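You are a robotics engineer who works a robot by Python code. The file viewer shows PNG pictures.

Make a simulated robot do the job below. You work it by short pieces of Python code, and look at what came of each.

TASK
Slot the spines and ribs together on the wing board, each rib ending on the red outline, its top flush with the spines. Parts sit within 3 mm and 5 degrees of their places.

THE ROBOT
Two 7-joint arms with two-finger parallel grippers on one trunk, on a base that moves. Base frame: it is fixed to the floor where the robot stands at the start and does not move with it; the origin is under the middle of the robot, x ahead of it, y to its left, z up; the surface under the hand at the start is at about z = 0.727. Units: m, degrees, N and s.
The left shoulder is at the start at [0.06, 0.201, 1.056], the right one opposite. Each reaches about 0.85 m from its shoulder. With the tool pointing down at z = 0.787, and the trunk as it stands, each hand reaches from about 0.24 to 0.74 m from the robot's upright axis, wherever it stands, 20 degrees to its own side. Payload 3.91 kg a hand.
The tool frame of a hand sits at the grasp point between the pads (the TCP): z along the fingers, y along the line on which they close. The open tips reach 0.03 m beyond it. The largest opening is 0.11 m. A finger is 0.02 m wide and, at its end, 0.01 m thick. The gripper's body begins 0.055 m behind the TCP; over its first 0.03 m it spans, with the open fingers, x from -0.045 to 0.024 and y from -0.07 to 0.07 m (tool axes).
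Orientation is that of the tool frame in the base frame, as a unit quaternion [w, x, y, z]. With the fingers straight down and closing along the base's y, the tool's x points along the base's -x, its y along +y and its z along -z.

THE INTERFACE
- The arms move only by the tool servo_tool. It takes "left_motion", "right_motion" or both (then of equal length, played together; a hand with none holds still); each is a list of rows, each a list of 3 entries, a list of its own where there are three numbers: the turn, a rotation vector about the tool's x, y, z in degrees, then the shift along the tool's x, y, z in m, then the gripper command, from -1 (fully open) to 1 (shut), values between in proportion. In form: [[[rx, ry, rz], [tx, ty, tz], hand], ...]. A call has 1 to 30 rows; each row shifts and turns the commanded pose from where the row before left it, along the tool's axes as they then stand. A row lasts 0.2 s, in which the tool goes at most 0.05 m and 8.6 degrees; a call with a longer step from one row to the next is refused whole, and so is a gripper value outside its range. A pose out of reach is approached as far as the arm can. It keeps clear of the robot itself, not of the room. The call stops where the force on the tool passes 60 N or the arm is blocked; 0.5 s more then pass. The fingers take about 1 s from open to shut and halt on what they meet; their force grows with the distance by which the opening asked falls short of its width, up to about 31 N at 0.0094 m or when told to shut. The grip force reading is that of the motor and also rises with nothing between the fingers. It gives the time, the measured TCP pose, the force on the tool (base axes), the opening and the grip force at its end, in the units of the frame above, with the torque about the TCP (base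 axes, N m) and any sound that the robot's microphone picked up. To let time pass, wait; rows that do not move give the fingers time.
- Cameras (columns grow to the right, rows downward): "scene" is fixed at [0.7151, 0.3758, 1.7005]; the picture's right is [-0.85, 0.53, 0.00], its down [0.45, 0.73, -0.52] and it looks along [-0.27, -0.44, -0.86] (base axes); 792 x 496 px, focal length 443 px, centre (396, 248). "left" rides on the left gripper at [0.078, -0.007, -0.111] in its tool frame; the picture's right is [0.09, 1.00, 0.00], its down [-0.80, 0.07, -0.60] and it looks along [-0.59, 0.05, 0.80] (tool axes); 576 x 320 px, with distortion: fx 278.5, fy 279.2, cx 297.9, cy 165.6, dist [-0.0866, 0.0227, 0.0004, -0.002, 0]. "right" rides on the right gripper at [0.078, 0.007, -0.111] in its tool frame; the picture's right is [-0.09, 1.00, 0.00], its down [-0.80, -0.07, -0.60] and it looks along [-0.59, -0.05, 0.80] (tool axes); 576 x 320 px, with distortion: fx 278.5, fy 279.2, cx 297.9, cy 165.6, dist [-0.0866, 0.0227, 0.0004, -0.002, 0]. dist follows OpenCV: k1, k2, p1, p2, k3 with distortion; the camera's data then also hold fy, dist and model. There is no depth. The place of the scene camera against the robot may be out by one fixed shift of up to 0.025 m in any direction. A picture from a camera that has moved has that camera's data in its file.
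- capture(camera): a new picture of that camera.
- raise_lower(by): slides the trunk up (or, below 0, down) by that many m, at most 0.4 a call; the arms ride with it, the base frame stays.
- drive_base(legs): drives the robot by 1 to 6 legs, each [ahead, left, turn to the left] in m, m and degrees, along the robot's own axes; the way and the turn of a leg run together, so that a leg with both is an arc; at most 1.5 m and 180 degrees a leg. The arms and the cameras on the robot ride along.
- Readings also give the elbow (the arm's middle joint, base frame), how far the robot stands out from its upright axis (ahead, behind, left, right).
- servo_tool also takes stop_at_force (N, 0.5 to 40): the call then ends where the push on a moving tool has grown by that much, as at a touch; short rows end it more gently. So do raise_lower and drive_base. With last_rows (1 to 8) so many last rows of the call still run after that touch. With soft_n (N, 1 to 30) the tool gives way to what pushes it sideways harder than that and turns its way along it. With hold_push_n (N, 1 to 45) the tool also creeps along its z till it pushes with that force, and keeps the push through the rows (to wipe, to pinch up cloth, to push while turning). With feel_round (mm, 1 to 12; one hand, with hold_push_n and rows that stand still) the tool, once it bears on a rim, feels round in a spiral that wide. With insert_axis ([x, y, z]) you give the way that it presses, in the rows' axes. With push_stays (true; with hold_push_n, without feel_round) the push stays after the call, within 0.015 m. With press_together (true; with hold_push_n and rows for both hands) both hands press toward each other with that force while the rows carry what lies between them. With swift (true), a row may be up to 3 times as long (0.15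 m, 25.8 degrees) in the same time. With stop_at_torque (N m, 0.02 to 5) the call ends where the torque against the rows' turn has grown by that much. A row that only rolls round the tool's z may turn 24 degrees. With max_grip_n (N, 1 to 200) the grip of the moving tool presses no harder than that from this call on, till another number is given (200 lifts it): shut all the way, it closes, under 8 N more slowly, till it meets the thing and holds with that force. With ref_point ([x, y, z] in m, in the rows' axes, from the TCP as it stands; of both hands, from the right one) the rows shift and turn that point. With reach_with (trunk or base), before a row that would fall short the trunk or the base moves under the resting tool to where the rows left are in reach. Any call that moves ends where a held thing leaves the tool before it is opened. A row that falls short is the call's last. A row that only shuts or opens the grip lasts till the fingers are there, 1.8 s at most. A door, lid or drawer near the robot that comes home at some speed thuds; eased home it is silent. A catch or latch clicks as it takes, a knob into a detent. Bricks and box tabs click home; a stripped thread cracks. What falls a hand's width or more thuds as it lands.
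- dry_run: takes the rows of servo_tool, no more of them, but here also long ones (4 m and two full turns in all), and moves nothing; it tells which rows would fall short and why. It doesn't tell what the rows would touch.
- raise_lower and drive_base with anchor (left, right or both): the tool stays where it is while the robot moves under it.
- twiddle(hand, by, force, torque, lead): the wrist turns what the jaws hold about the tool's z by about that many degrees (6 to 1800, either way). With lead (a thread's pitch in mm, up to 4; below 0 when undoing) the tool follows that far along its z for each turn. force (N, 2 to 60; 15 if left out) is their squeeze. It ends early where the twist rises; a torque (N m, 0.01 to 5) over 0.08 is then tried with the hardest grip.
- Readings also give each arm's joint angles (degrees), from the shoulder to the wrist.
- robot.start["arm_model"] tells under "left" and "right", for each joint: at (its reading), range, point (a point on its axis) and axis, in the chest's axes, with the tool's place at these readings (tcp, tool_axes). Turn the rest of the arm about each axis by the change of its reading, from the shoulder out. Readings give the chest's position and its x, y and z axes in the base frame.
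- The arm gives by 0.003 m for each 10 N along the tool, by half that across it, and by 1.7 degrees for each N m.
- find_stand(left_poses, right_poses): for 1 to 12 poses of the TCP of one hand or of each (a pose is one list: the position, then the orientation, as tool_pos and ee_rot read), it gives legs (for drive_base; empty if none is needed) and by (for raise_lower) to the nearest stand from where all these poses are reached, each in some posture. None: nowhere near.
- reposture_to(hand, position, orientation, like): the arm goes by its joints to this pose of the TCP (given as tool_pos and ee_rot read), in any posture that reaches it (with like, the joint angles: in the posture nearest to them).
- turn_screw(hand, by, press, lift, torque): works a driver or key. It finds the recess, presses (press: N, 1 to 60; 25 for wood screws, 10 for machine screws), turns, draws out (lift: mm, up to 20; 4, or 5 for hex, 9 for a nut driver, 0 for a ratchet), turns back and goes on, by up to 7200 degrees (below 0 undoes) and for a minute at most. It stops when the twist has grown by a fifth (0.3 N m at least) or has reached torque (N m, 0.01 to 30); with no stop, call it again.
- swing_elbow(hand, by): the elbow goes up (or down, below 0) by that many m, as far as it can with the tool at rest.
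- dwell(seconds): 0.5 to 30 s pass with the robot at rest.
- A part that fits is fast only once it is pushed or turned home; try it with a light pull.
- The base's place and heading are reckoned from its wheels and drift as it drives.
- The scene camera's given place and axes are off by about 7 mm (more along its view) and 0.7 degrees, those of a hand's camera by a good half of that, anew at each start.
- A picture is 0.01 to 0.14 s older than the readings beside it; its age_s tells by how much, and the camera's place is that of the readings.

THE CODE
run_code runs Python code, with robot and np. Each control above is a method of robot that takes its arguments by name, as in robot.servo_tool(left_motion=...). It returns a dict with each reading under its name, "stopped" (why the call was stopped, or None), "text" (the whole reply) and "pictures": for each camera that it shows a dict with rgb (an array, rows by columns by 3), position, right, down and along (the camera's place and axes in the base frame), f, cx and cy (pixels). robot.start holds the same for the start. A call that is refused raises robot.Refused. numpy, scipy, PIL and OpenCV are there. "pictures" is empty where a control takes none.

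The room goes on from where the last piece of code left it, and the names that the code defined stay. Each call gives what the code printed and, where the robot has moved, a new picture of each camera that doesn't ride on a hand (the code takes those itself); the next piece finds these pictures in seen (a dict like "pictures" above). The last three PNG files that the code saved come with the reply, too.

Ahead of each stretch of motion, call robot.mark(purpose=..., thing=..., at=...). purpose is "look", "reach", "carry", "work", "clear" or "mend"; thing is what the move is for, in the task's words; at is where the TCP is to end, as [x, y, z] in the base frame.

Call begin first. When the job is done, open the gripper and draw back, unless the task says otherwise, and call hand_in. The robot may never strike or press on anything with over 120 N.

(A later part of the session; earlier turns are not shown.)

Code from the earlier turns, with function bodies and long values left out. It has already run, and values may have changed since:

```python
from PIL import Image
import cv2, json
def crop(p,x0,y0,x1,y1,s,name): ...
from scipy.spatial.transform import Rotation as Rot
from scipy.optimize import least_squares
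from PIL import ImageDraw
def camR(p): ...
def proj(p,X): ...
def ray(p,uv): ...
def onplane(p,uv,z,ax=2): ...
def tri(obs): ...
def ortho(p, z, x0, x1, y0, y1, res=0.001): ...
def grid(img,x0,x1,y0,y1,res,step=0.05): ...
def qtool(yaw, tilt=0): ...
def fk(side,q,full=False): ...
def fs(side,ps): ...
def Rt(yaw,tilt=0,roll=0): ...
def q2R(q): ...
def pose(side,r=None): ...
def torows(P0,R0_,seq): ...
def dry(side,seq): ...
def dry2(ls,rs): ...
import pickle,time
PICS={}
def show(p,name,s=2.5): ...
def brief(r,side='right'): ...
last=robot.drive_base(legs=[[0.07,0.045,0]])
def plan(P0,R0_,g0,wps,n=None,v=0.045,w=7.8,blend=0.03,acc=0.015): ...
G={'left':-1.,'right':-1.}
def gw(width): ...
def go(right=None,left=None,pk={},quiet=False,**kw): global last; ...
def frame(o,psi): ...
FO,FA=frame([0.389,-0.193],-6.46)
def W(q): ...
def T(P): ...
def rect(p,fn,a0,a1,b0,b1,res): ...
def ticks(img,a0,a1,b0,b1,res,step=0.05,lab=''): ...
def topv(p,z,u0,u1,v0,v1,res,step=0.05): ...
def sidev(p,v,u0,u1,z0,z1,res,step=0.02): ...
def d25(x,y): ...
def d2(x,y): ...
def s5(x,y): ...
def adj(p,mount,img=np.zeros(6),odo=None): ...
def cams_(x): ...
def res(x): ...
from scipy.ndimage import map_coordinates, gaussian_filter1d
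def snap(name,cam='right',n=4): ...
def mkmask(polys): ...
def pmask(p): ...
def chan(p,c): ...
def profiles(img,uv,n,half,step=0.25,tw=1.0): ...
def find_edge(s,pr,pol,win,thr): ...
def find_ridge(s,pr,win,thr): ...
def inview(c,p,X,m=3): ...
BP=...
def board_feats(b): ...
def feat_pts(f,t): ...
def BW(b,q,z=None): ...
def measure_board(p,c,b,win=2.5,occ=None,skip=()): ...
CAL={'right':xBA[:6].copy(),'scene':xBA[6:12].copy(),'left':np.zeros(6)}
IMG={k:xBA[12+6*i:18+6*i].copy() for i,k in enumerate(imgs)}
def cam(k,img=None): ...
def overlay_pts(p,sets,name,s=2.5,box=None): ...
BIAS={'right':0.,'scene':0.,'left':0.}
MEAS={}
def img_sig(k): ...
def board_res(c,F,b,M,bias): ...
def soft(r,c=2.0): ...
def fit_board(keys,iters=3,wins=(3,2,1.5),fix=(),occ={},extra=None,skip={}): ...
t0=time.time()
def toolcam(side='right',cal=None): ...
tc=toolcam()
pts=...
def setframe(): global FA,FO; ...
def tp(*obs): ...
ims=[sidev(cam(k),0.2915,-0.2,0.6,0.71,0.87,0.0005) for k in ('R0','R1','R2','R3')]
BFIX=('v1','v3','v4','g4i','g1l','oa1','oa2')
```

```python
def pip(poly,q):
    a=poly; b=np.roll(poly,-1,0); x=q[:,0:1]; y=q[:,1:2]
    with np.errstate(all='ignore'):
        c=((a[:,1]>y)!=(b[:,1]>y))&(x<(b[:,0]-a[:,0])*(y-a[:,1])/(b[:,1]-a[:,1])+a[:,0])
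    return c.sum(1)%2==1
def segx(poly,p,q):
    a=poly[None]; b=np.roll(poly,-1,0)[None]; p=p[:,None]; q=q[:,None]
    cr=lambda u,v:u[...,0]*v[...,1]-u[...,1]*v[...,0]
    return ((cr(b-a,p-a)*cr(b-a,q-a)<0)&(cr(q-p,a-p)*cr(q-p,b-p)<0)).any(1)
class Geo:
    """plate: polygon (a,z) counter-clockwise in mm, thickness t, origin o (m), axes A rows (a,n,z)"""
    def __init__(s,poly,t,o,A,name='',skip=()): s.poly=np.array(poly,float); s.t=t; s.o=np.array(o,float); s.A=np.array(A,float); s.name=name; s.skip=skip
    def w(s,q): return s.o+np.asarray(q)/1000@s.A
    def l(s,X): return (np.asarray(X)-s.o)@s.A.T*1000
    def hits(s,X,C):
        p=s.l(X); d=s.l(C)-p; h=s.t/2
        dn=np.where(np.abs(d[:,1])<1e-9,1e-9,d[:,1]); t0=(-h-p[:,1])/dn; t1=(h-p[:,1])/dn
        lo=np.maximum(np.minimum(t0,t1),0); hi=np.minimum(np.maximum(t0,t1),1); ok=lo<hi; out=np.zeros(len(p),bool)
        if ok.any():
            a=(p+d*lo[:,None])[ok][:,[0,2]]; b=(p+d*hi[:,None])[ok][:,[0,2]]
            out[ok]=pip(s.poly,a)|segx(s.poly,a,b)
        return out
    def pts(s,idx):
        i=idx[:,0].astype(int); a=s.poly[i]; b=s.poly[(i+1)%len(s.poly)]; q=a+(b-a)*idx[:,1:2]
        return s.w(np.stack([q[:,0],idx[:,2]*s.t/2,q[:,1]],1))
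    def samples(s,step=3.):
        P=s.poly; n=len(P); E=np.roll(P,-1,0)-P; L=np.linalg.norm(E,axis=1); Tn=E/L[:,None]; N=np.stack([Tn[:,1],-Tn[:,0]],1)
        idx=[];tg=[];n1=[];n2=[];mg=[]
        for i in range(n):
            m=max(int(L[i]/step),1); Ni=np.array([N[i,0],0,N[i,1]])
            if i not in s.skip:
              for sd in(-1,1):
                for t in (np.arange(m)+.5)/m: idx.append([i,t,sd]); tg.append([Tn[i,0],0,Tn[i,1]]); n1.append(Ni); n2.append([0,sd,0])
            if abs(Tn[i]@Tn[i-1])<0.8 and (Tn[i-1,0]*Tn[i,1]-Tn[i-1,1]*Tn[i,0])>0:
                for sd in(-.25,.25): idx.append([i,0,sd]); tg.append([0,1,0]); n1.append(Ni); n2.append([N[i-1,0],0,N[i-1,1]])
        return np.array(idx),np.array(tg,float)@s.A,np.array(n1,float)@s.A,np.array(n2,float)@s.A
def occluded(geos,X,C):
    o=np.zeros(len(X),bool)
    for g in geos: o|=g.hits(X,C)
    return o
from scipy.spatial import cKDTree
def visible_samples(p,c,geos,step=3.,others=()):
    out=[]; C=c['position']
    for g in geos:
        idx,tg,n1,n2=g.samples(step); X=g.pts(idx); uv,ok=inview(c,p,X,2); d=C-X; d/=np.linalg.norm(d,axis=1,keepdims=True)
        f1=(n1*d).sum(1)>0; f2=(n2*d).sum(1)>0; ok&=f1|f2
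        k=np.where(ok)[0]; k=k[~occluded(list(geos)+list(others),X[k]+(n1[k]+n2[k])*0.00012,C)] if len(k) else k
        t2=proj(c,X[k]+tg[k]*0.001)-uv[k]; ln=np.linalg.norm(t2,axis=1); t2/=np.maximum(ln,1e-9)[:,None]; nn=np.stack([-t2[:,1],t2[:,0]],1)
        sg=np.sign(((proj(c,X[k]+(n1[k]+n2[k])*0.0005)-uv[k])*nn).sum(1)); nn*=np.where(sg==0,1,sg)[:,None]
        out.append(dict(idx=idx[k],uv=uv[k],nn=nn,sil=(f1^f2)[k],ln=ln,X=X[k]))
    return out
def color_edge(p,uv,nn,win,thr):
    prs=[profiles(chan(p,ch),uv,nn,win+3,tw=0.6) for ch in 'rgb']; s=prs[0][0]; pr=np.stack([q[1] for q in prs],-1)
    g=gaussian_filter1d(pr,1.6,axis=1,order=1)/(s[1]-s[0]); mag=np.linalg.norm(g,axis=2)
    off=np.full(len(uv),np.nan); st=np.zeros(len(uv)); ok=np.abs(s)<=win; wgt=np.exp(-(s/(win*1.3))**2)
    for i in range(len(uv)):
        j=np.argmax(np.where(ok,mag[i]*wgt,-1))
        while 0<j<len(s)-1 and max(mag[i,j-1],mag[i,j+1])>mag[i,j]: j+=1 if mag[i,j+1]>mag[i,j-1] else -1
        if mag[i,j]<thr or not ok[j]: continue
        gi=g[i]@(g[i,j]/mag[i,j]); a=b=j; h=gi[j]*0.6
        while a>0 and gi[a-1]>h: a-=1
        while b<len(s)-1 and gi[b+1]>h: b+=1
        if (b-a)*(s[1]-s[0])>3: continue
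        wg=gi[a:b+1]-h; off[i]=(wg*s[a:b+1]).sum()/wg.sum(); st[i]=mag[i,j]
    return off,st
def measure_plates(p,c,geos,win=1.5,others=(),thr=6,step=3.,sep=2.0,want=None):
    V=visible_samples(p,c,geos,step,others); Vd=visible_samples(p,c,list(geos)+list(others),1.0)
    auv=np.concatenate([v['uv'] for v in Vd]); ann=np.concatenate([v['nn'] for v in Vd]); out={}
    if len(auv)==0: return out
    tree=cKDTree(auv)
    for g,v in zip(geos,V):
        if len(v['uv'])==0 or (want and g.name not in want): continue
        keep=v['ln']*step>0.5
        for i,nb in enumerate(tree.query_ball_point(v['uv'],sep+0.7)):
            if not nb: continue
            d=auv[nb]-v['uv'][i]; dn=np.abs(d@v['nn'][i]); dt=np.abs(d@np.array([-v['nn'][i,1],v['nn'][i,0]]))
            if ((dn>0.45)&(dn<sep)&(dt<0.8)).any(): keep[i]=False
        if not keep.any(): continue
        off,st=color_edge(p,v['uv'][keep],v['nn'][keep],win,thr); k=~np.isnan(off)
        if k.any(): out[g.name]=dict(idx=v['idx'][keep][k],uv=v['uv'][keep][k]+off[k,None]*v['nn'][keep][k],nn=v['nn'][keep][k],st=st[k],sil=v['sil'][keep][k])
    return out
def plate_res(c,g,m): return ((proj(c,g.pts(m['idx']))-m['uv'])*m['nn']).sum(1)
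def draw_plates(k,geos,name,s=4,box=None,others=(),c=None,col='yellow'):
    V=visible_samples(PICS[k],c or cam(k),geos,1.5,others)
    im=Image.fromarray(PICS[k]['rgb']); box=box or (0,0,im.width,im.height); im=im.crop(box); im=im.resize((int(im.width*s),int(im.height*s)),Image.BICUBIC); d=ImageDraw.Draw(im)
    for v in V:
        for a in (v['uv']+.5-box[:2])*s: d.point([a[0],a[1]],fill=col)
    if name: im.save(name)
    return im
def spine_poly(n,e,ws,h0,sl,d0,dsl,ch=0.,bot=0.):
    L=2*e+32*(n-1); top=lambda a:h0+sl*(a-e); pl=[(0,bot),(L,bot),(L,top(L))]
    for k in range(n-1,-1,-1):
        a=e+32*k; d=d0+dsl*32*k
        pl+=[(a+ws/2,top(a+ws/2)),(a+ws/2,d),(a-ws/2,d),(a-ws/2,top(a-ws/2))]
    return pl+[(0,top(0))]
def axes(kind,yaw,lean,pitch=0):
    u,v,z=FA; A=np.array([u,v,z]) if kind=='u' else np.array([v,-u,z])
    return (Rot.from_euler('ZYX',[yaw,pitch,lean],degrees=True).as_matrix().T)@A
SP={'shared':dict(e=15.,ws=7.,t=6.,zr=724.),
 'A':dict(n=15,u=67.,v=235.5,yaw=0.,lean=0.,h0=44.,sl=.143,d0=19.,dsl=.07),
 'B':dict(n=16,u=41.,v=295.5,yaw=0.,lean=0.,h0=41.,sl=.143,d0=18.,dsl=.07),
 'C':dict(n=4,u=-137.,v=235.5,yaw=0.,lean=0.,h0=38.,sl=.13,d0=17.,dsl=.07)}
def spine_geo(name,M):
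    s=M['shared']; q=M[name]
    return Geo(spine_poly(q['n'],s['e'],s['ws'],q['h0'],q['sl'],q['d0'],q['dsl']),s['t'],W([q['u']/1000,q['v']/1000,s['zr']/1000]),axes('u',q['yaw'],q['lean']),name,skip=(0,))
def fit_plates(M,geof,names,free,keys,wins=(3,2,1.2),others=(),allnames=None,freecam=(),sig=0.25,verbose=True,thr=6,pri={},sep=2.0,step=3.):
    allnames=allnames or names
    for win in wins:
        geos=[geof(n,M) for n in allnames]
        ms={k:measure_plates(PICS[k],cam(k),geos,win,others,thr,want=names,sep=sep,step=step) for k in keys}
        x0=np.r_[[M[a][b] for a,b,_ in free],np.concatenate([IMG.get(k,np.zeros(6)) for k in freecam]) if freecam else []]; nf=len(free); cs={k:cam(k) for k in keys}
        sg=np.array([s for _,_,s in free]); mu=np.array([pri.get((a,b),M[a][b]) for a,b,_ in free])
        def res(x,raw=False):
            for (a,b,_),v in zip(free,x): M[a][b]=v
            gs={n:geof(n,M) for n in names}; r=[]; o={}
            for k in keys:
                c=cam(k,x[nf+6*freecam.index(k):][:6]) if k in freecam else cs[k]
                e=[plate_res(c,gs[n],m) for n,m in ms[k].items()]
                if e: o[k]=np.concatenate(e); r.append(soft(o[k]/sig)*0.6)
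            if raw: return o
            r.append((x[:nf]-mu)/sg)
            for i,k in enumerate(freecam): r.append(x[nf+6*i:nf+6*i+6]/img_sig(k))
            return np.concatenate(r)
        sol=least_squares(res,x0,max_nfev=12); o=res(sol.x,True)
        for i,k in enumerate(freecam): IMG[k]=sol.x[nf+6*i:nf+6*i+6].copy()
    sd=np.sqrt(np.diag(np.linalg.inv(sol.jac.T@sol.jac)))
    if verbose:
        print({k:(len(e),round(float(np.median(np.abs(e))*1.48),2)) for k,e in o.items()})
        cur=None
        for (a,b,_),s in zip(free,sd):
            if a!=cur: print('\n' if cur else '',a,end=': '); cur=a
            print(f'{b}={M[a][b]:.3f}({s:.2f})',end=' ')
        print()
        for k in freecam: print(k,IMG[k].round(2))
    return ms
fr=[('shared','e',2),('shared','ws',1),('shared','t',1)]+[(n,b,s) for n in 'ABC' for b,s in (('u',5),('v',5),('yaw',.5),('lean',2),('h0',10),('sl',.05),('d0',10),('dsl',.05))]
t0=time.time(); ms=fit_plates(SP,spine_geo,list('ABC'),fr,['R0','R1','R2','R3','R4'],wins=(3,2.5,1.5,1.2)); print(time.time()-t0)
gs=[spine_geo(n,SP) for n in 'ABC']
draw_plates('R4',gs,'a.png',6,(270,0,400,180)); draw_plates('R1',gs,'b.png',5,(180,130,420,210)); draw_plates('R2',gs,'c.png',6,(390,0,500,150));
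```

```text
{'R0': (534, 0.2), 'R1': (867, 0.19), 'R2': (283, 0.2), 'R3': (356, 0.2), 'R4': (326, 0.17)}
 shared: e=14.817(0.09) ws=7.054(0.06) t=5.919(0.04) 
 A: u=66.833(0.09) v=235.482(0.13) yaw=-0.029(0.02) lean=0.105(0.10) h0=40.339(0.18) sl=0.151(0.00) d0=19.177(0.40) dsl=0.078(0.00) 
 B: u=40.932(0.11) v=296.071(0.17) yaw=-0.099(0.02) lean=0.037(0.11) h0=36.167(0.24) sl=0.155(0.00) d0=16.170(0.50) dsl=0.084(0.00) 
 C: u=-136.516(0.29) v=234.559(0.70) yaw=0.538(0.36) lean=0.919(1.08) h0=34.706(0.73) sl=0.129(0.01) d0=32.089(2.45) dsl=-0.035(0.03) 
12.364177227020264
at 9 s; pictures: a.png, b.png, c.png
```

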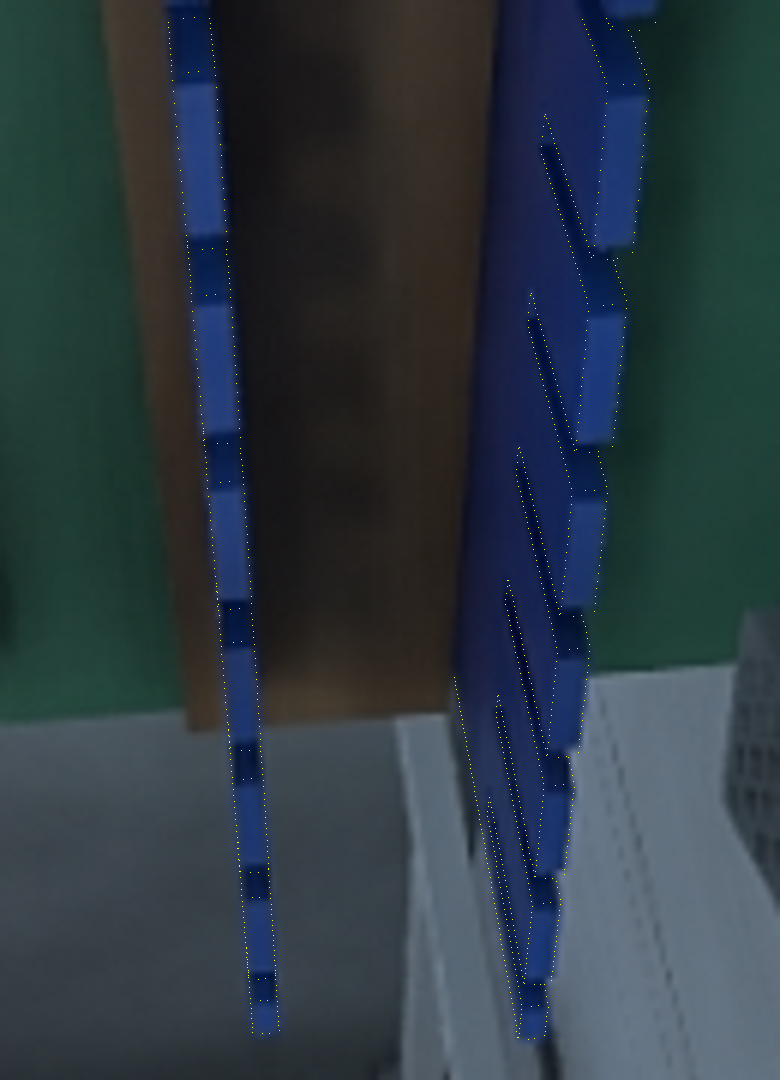

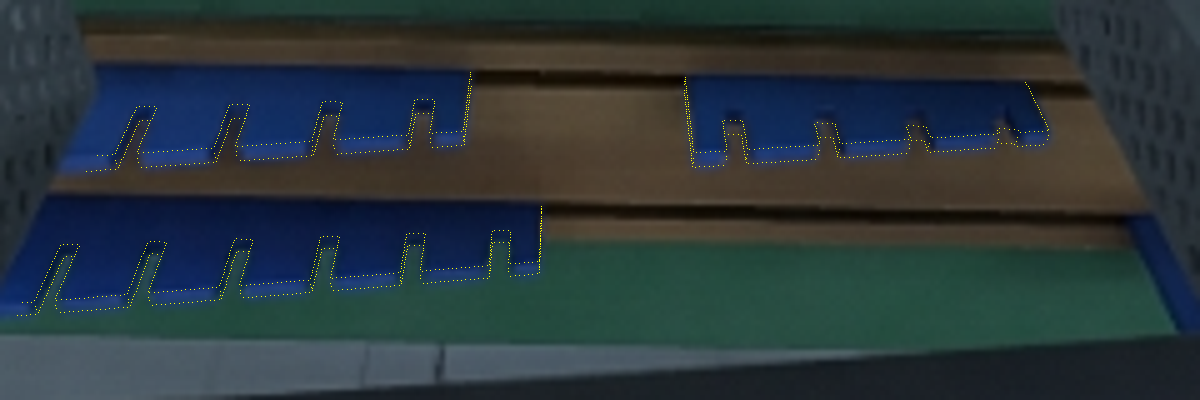

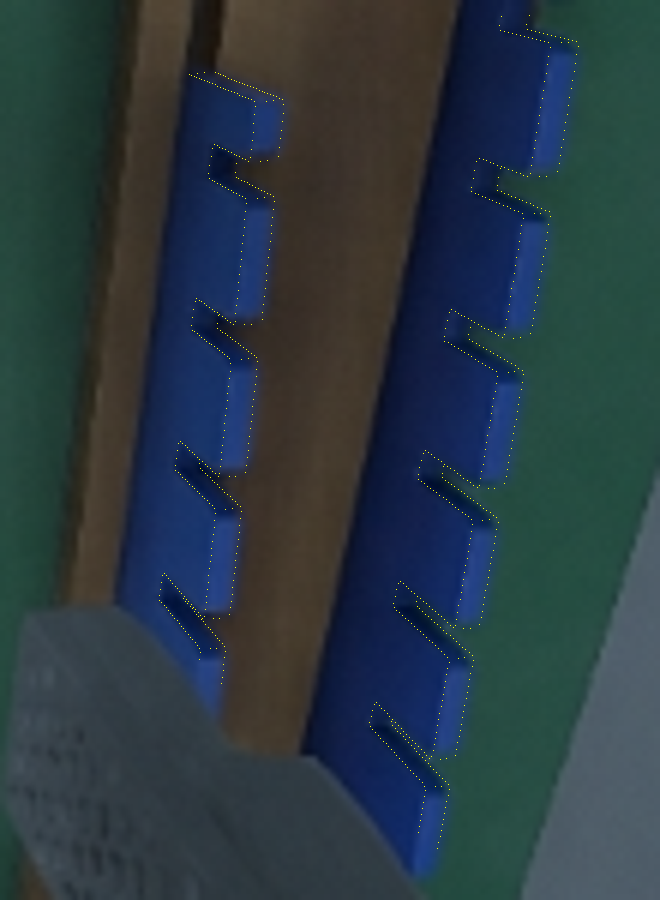

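```python
PSI=BP['psi']; YS=Rt(PSI-90,-20)
gA=W([0.349,0.2355,0.792])
robot.mark(purpose='reach',thing='long spine',at=gA.tolist())
go(right=[(W([0.347,0.2355,0.86]),YS,gw(0.05)),(gA,YS,gw(0.036))],left=[([0.47,0.57,0.95],Rt(PSI-90,-50),-1)],pk=dict(v=0.04,w=7.5))
show(snap('R5'),'a.png'); show(snap('L5','left'),'b.png'); snap('S5','scene',8);
```

```text
t 11.9 stopped None right [0.5922, -0.5569, 0.79] [0.117, 0.733, 0.658, -0.127] F [-0.2, 0.5, -1.1] T [0.02, -0.01, -0.02] w 0.036 gf 0.1 chest [0.0729, 0.0451, 1.0558] base [0.0769, 0.0466, 0.0]
  rows 9 err mm [ 0.2  1.1 -2. ] deg [ 0.09 -0.26  0.15] [28.9, 59.6, -15.9, 55.5, -27.3, 46.6, 77.9]
t 11.9 stopped None left [0.4679, 0.5693, 0.9494] [0.281, 0.673, 0.606, -0.316] F [-0.3, -0.1, -0.4] T [0.03, -0.02, 0.02] w 0.1101 gf 0.1 chest [0.0729, 0.0451, 1.0558] base [0.0769, 0.0466, 0.0]
  rows 9 err mm [-2.1 -0.7 -0.6] deg [-0.03  0.28  0.16] [54.6, 48.7, 7.9, 47.9, 10.1, 109.2, -142.1]
at 12 s; pictures: scene, a.png, b.png
```

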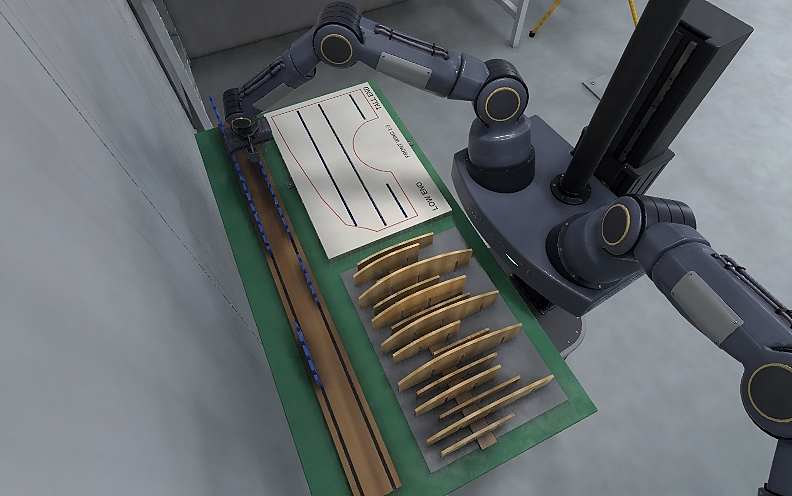

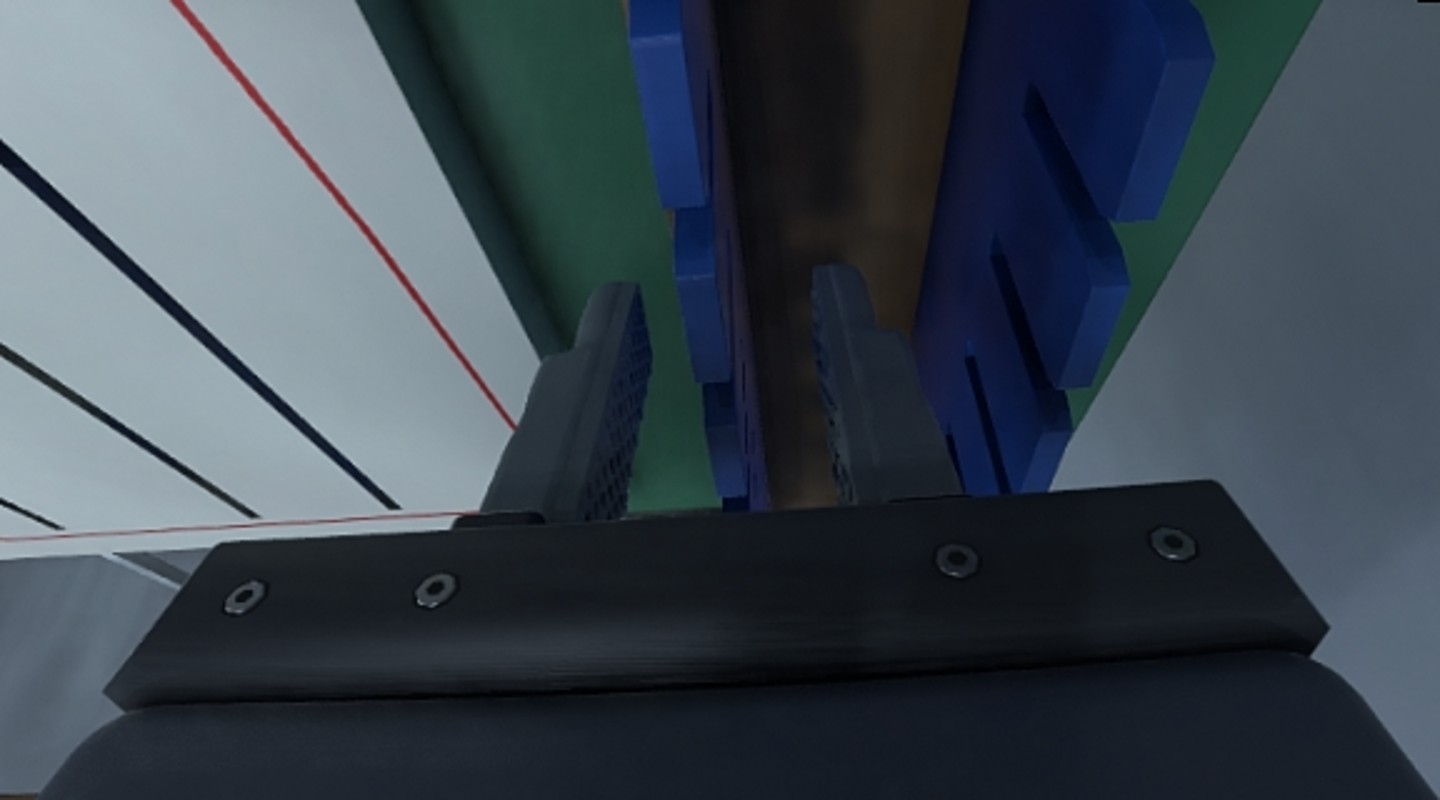

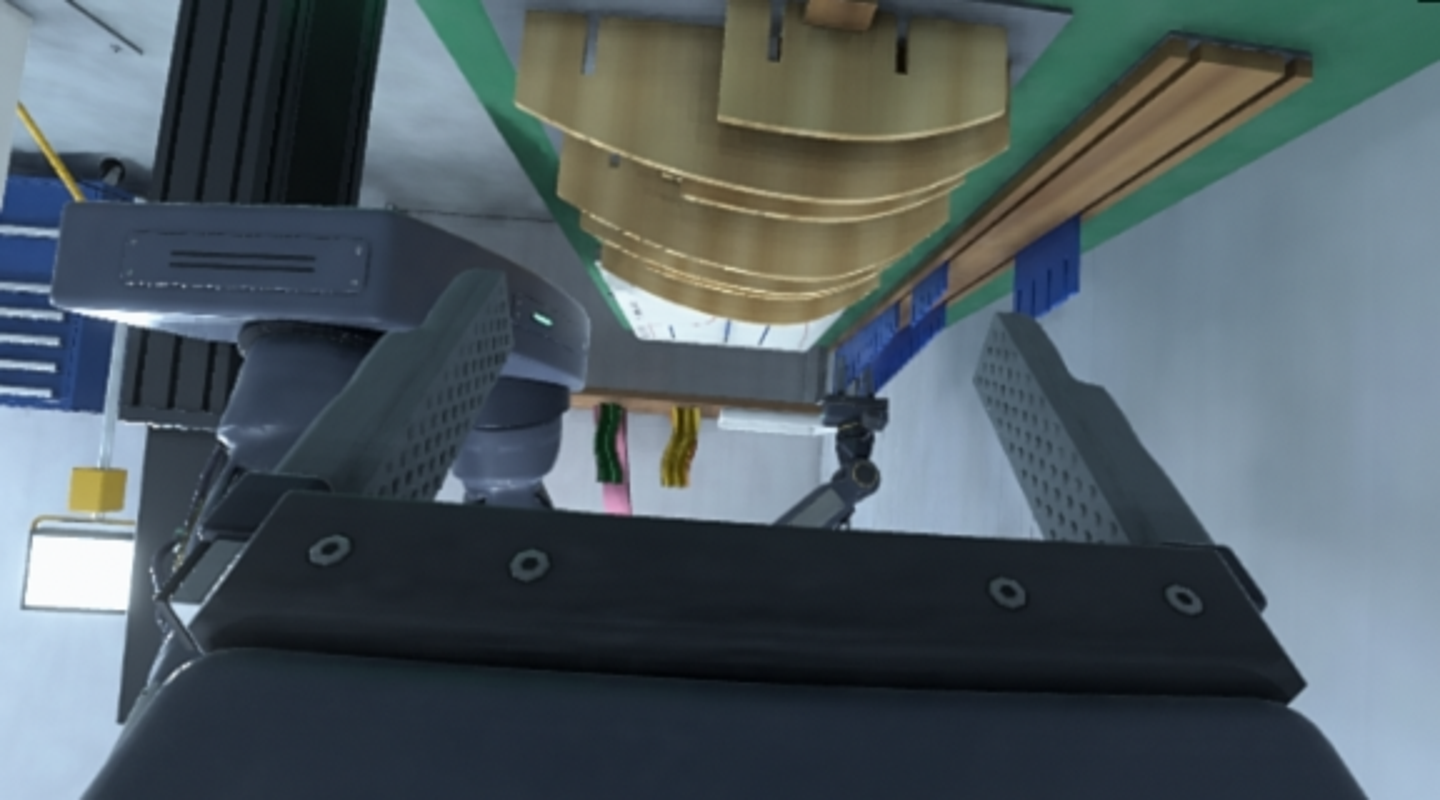

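```python
def fmask(side,w):
    tc=toolcam(side); m=np.zeros((320,576),np.uint8)
    body=[(0,800),(100,690),(215,543),(1218,478),(1335,628),(1440,800)] if side=='right' else [(0,800),(190,630),(288,490),(1225,544),(1310,685),(1440,800)]
    cv2.fillPoly(m,[np.round(np.array(body)/2.5-.5).astype(np.int32)],1)
    for s in(-1,1):
        for (xw,y0,y1,z0,z1) in ((0.0105,0,0.0105,-0.005,0.028),(0.0105,0,0.017,-0.06,0.006),(0.016,0.002,0.02,-0.075,-0.05)):
            c=np.array([[x,s*(w/2+y),z] for x in(-xw,xw) for y in(y0,y1) for z in(z0,z1)])
            cv2.fillConvexPoly(m,cv2.convexHull(np.round(proj(tc,c)).astype(np.int32)),1)
    return cv2.dilate(m,np.ones((5,5),np.uint8))>0
_snap=snap
def snap(name,cam='right',n=4):
    p=_snap(name,cam,n)
    if cam!='scene':
        w=last[cam+'_gripper_width']
        if w<0.105: p['mask']=fmask(cam,w)
    return p
PICS['R5']['mask']=fmask('right',0.036)
def spine_poly(n,e,ws,h0,sl,d0,dsl,cw=0.,cd=4.,bot=0.):
    L=2*e+32*(n-1); top=lambda a:h0+sl*(a-e); pl=[(0,bot),(L,bot),(L,top(L))]
    for k in range(n-1,-1,-1):
        a=e+32*k; d=d0+dsl*32*k; h=ws/2
        pl+=[(a+h+cw,top(a+h+cw)),(a+h,top(a+h)-cd),(a+h,d),(a-h,d),(a-h,top(a-h)-cd),(a-h-cw,top(a-h-cw))]
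    return pl+[(0,top(0))]
SP['shared'].update(cw=1.5,cd=4.,ws=6.7)
def spine_geo(name,M):
    s=M['shared']; q=M[name]
    return Geo(spine_poly(q['n'],s['e'],s['ws'],q['h0'],q['sl'],q['d0'],q['dsl'],s['cw'],s['cd']),s['t'],W([q['u']/1000,q['v']/1000,s['zr']/1000]),axes('u',q['yaw'],q['lean']),name,skip=(0,))
def locate(k,geos=(),board=True,wins=(5,2.5,1.5,1.2),others=(),skip=(),verbose=True,loose=1.,thr=6):
    p=PICS[k]; allg=list(geos)+list(others); F=board_feats(BP)
    for win in wins:
        c=cam(k)
        Mb=measure_board(p,c,BP,win,(lambda c,X:occ_wide(allg,X,c)) if allg else None,skip) if board else []
        mp=measure_plates(p,c,list(geos),win,others,thr=thr,step=2.) if len(geos) else {}
        gd={g.name:g for g in geos}
        def res(x,raw=False):
            c=cam(k,x); e1=board_res(c,F,BP,Mb,BIAS[p['cam']]) if Mb else np.zeros(0)
            e2=np.concatenate([plate_res(c,gd[n],m) for n,m in mp.items()]) if mp else np.zeros(0)
            if raw: return e1,e2
            sc=max(1,win/2)
            return np.r_[soft(e1/0.15/sc)*0.5,soft(e2/0.3/sc)*0.5,x/img_sig(k)/loose]
        sol=least_squares(res,IMG.get(k,np.zeros(6))); IMG[k]=sol.x
    e1,e2=res(sol.x,True); sd=np.sqrt(np.diag(np.linalg.inv(sol.jac.T@sol.jac)))
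    md=lambda e:(len(e),round(float(np.median(np.abs(e))*1.48),2) if len(e) else 0)
    if verbose: print(k,'img',sol.x.round(2),'sd',sd.round(2),'board',md(e1),'plates',md(e2))
    return Mb,mp
def occ_wide(geos,X,c):
    o=np.zeros(len(X),bool); Rm=camR(c); d=np.linalg.norm(X-c['position'],axis=1,keepdims=True)*3.0/c['f']
    for off in (0*Rm[0],Rm[0],-Rm[0],Rm[1],-Rm[1]): o|=occluded(geos,X+off*d+[0,0,0.0002],c['position'])
    return o
TC0=toolcam(cal=np.zeros(6))
def tcp_from(k):
    """TCP pose implied by the located picture"""
    c=adj(PICS[k],np.zeros(6),IMG.get(k,np.zeros(6))); R=camR(c).T@camR(TC0); return c['position']-R@TC0['position'],R
gs=[spine_geo(n,SP) for n in 'ABC']
Mb,mp=locate('R5',gs)
P5,R5=tcp_from('R5'); print(T(P5),T(pose('right')[0]),Rot.from_matrix(R5@YS.T).as_rotvec(degrees=True))
im=draw_plates('R5',gs,None,3,(0,0,576,230)); d=ImageDraw.Draw(im)
for m in Mb:
    for a in (m[2]+.5)*3: d.point([a[0],a[1]],fill='red')
im.save('a.png')
tg=[np.array([0.45,-0.27,1.02]),np.array([0.52,-0.43,1.02]),None,gA]
print(TC0['position'])
```

```text
R5 img [-0.    0.03  0.01  1.49 -0.86  1.27] sd [0.02 0.01 0.02 0.02 0.06 0.04] board (217, 0.11) plates (282, 0.3)
[0.3481 0.2358 0.7908] [0.3478 0.2355 0.79  ] [ 0.0793 -0.1659  0.1024]
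[ 0.078  0.007 -0.111]
at 12 s; pictures: a.png
```

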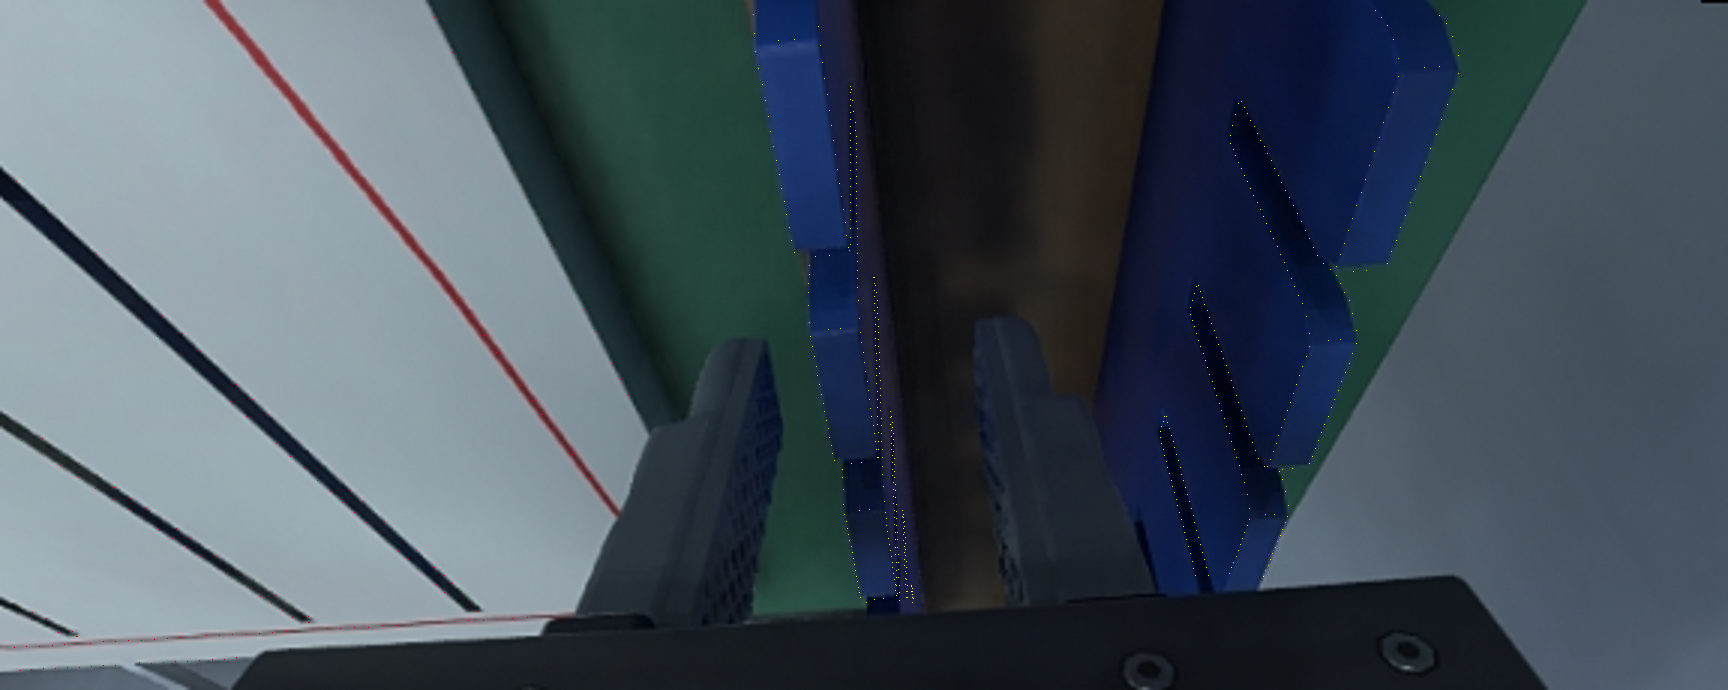

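```python
def img_sig(k):
    if k in('R0','L0'): return np.array([.2,.2,.3,2,2,.6])
    return np.array([.1,.1,.1,.7,.7,.7])
fr=[('shared','e',2),('shared','ws',1),('shared','t',1),('shared','cw',1),('shared','cd',2)]+[(n,b,s) for n in 'AB' for b,s in (('u',5),('v',5),('yaw',.5),('lean',2),('h0',10),('sl',.05),('d0',10),('dsl',.05))]
ms=fit_plates(SP,spine_geo,list('AB'),fr,['R0','R1','R2','R3','R4','R5'],wins=(2,1.5,1.2),freecam=(),step=2.)
def rows(side,rws,quiet=False,**kw):
    global last
    last=robot.servo_tool(**{side+'_motion':rws},**kw); G[side]=rws[-1][2]
    if not quiet: brief(last,side)
    return last
Z3=[0.,0.,0.]
rows('right',[[Z3,Z3,1.]])
snap('R6'); locate('R6',[spine_geo('B',SP)],others=[spine_geo('A',SP)])
draw_plates('R6',[spine_geo(n,SP) for n in 'AB'],'a.png',3,(0,0,576,230));
```

```text
{'R0': (648, 0.16), 'R1': (1110, 0.16), 'R2': (426, 0.2), 'R3': (477, 0.2), 'R4': (510, 0.17), 'R5': (282, 0.24)}
 shared: e=14.746(0.08) ws=6.841(0.05) t=5.842(0.02) cw=1.814(0.04) cd=5.251(0.28) 
 A: u=66.833(0.08) v=235.101(0.07) yaw=-0.036(0.01) lean=-0.174(0.07) h0=40.805(0.11) sl=0.149(0.00) d0=20.047(0.40) dsl=0.077(0.00) 
 B: u=41.052(0.09) v=296.010(0.10) yaw=-0.105(0.01) lean=-0.029(0.06) h0=36.251(0.15) sl=0.155(0.00) d0=16.598(0.44) dsl=0.081(0.00) 
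t 12.4 stopped None right [0.592, -0.5566, 0.7904] [0.114, 0.733, 0.658, -0.129] F [-1.7, 0.9, -0.2] T [-0.04, 0.17, -0.09] w 0.0057 gf 31.1 chest [0.0727, 0.0452, 1.0558] base [0.0769, 0.0466, 0.0]
R6 img [ 0.05  0.04 -0.03  0.18 -0.81  0.68] sd [0.02 0.02 0.02 0.03 0.07 0.05] board (246, 0.11) plates (204, 0.19)
at 12 s; pictures: scene, a.png
```

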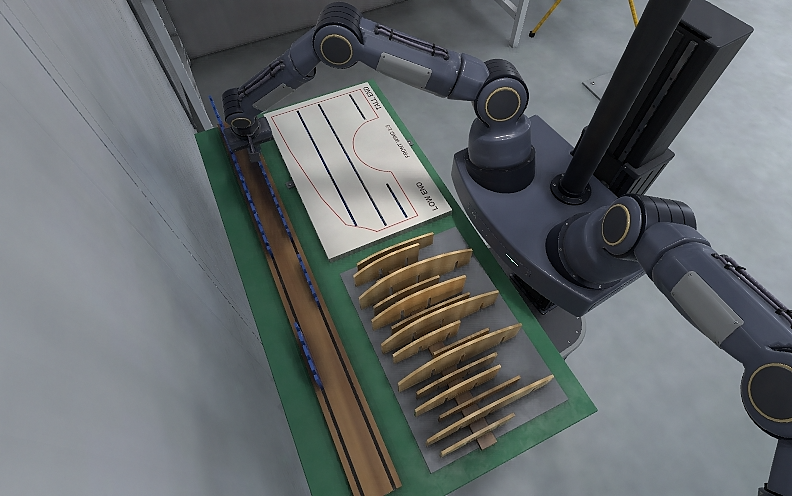

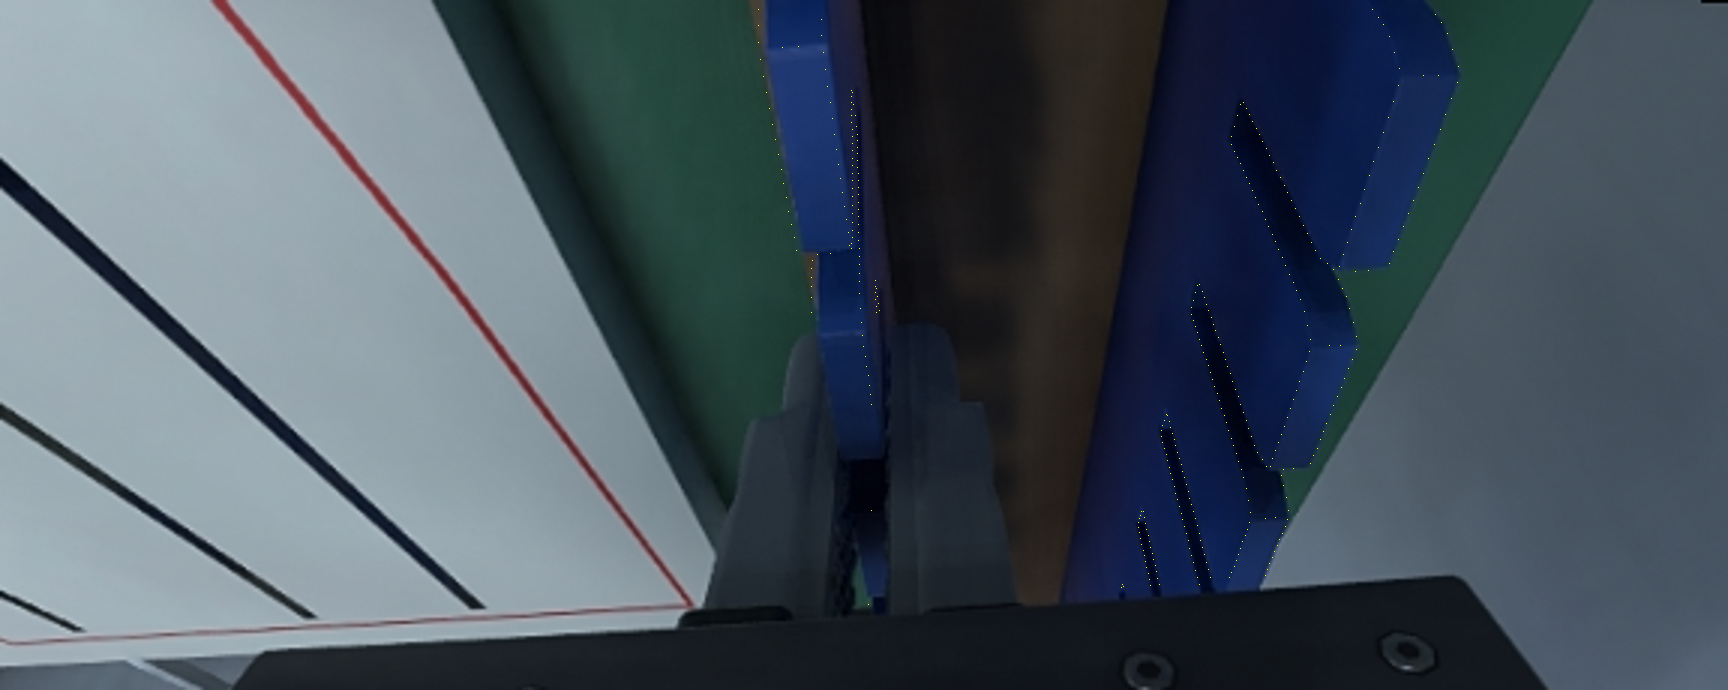

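```python
P6,R6=tcp_from('R6'); gAw=spine_geo('A',SP)
def to_tool(g,P,R): return (g.o-P)@R, g.A@R
HA=to_tool(gAw,P6,R6); print(HA, T(P6))
t0=T(P6); du=0.2713-(SP['A']['u']+SP['shared']['e']+7*32)/1000
tgt=W([t0[0]+du,0.070,t0[2]+0.025])
robot.mark(purpose='carry',thing='long spine',at=(tgt-[0,0,0.018]).tolist())
P,R=pose('right')
go(right=[(P+[0,0,0.05],YS,1),(tgt+[0,0,0.022],YS,1),(tgt,YS,1)],pk=dict(v=0.035,acc=0.012,blend=0.02))
snap('R7'); snap('S7','scene',8); show(PICS['R7'],'a.png'); crop(PICS['S7'],230,60,430,260,6,'b.png')
```

```text
(array([ 0.2869,  0.    , -0.0327]), array([[-0.94  , -0.0014,  0.3412],
       [-0.001 ,  1.    ,  0.0013],
       [-0.3412,  0.0009, -0.94  ]])) [0.3477 0.2354 0.7912]
t 15.4 stopped None right [0.4323, -0.5056, 0.8156] [0.117, 0.733, 0.658, -0.128] F [0.2, 0.0, -1.7] T [-0.01, 0.01, -0.02] w 0.0056 gf 30.8 chest [0.0726, 0.0452, 1.056] base [0.0769, 0.0466, 0.0]
  rows 10 err mm [ 0.9 -1.  -0.6] deg [ 0.01 -0.18  0.14] [22.6, 38.4, -27.4, 100.3, -38.1, 22.9, 88.4]
at 15 s; pictures: scene, a.png, b.png
```

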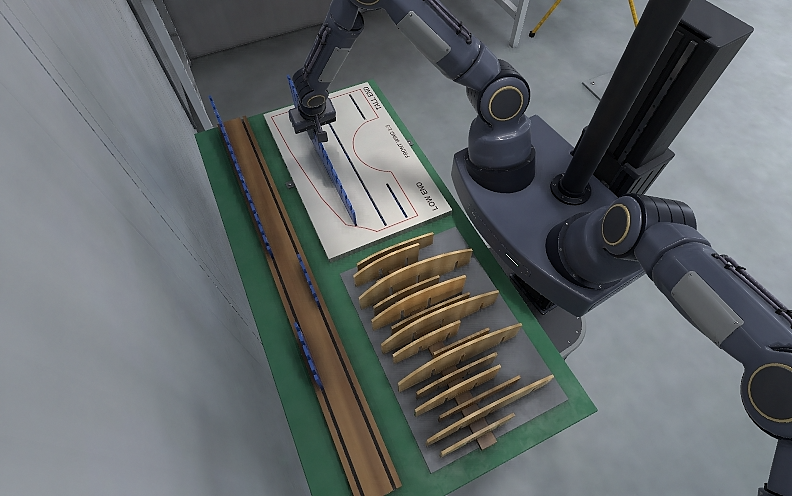

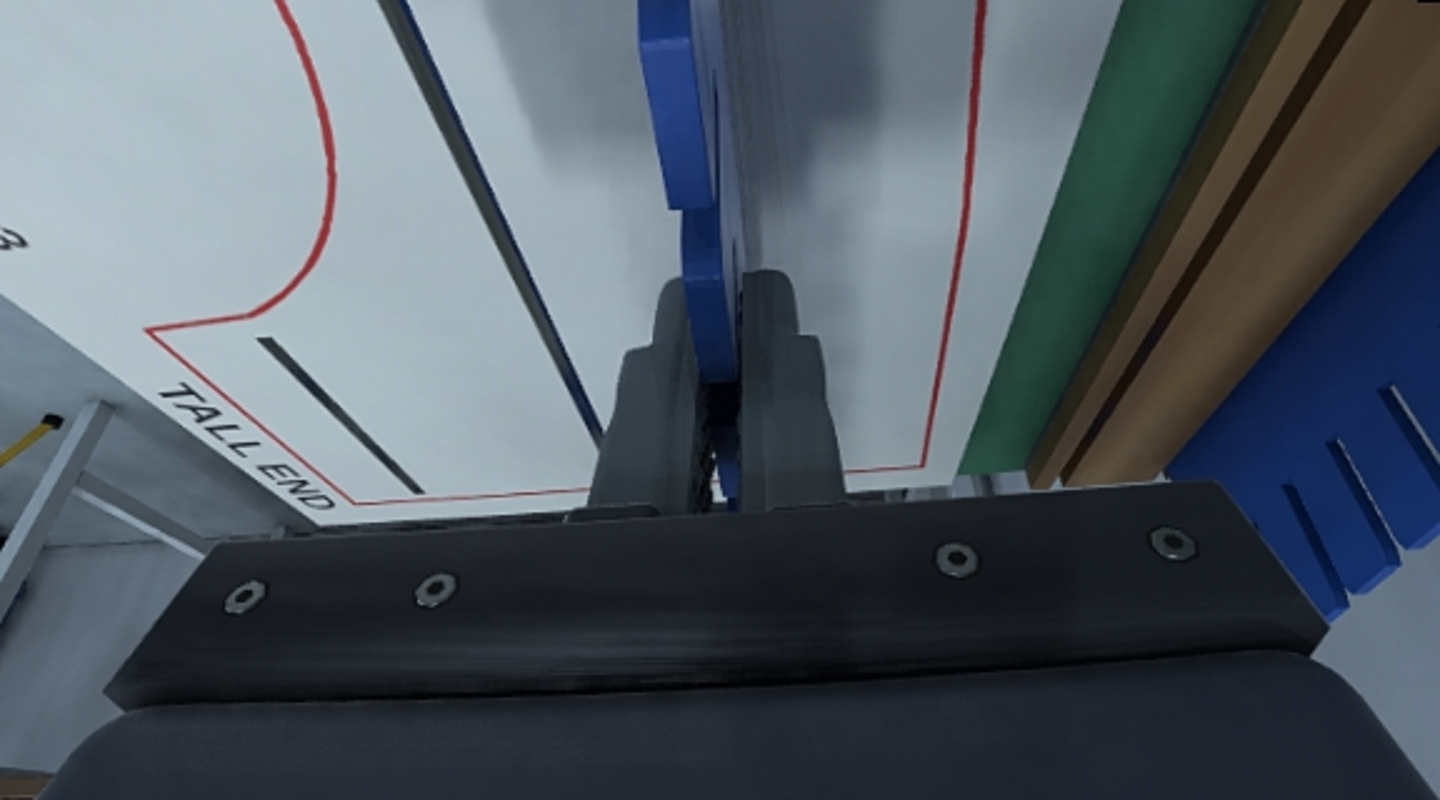

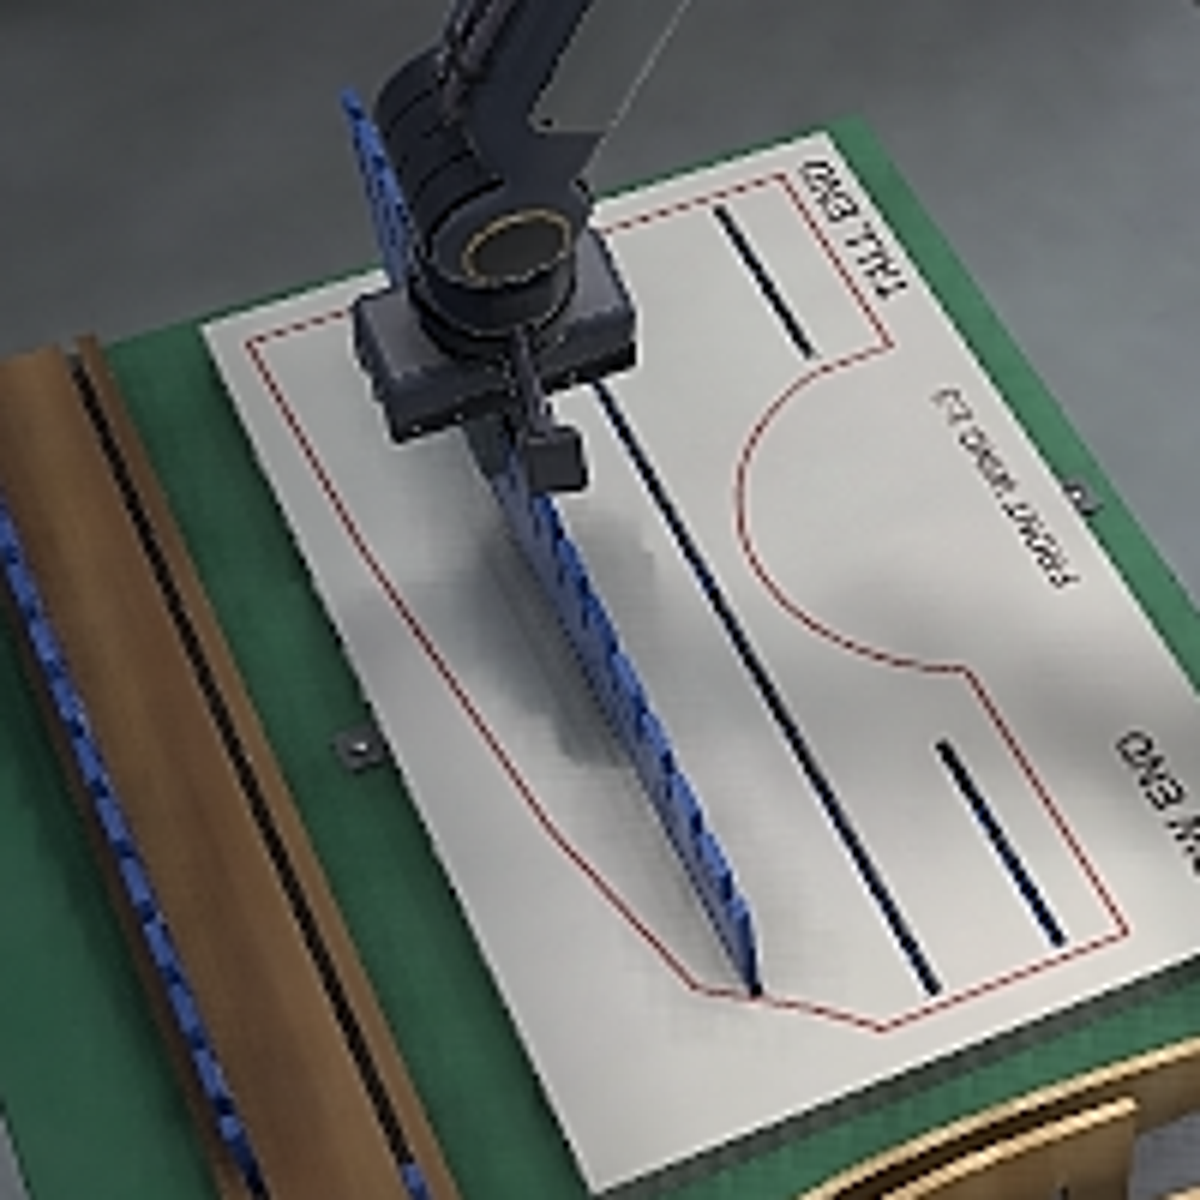

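```python
def held_geo(poly,H,P,R,d,name='H',t=5.9,skip=()):
    """H: (o,A) in tool frame; d: small corrections in the plate's own axes about the TCP"""
    A=H[1]@R.T; o=P+R@H[0]
    Rd=Rot.from_rotvec(np.radians([d['lean'],d['pitch'],d['yaw']])@A).as_matrix()
    return Geo(poly,t,P+Rd@(o-P)+np.array([d['a'],d['n'],d['z']])/1000@A,A@Rd.T,name,skip)
def sp_poly(n,bot=0.):
    s=SP['shared']; q=SP[n]; return spine_poly(q['n'],s['e'],s['ws'],q['h0'],q['sl'],q['d0'],q['dsl'],s['cw'],s['cd'],bot)
def scene_mask(k,P,R):
    c=cam(k); m=np.zeros(PICS[k]['rgb'].shape[:2],np.uint8)
    for (x0,x1,yy,z0,z1) in ((-.012,.012,.025,-.06,.03),(-.05,.03,.075,-.13,-.05),(-.05,.05,.05,-.26,-.1),(0.0,.11,.025,-.15,-.085)):
        q=np.array([[x,y,z] for x in(x0,x1) for y in(-yy,yy) for z in(z0,z1)])@R.T+P
        cv2.fillConvexPoly(m,cv2.convexHull(np.round(proj(c,q)).astype(np.int32)),1)
    return m>0
P,R=pose('right'); z6=dict(a=0.,n=0.,z=0.,yaw=0.,lean=0.,pitch=0.)
locate('R7',[spine_geo('B',SP)],others=[held_geo(sp_poly('A',-8),HA,P,R,z6)])
P7,R7=tcp_from('R7'); print(T(P7),T(P),Rot.from_matrix(R7@YS.T).as_rotvec(degrees=True)@FA.T)
PICS['S7']['mask']=scene_mask('S7',P7,R7)
HM={'H':dict(z6,bot=-8.)}
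gf=lambda n,M:held_geo(sp_poly('A',M['H']['bot']),HA,P7,R7,M['H'])
def report(g,L):
    for a in (0,L/2,L): print(' bottom a=%d'%a,(T(g.w([a,0,g.poly[0,1]]))*1000).round(2),end='')
    print(' lean',np.degrees(g.A[2]@FA[1]).round(2))
fr=[('H',b,s) for b,s in (('a',1),('n',1.5),('z',1),('yaw',.4),('lean',.4),('pitch',.4),('bot',4))]
ms=fit_plates(HM,gf,['H'],fr,['R7'],wins=(4,2.5,1.5,1.2),step=1.5,pri={('H',b):0 for b in z6}); g=gf('H',HM); report(g,g.poly[1,0])
draw_plates('R7',[g],'a.png',6,(220,0,340,215))
HM2={'H':dict(HM['H'])}
ms=fit_plates(HM2,gf,['H'],fr,['R7','S7'],wins=(1.5,1.2),step=1.5,sep=1.5,pri={('H',b):0 for b in z6}); g=gf('H',HM2); report(g,g.poly[1,0])
draw_plates('S7',[g],'b.png',8,(270,65,380,235));
```

```text
R7 img [ 0.04  0.01  0.05  0.49 -1.4  -0.02] sd [0.02 0.01 0.01 0.04 0.07 0.05] board (306, 0.1) plates (135, 0.24)
[0.3152 0.0711 0.8162] [0.3143 0.071  0.8156] [0.1522 0.0555 0.1291]
{'R7': (119, 0.22)}
 H: a=-0.126(0.25) n=0.644(0.06) z=0.171(0.47) yaw=-0.072(0.06) lean=-0.338(0.09) pitch=0.174(0.35) bot=-18.673(3.23) 
 bottom a=0 [ 33.93  71.22 731.43] bottom a=238 [272.67  71.12 730.68] bottom a=477 [511.42  71.03 729.93] lean 0.24
{'R7': (143, 0.25), 'S7': (75, 0.14)}
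 H: a=-0.096(0.22) n=0.729(0.05) z=0.727(0.41) yaw=0.008(0.05) lean=-0.453(0.06) pitch=-0.291(0.23) bot=-21.704(2.05) 
 bottom a=0 [ 34.67  70.71 726.68] bottom a=238 [273.42  70.96 727.87] bottom a=477 [512.16  71.2  729.06] lean 0.35
at 15 s; pictures: a.png, b.png
```

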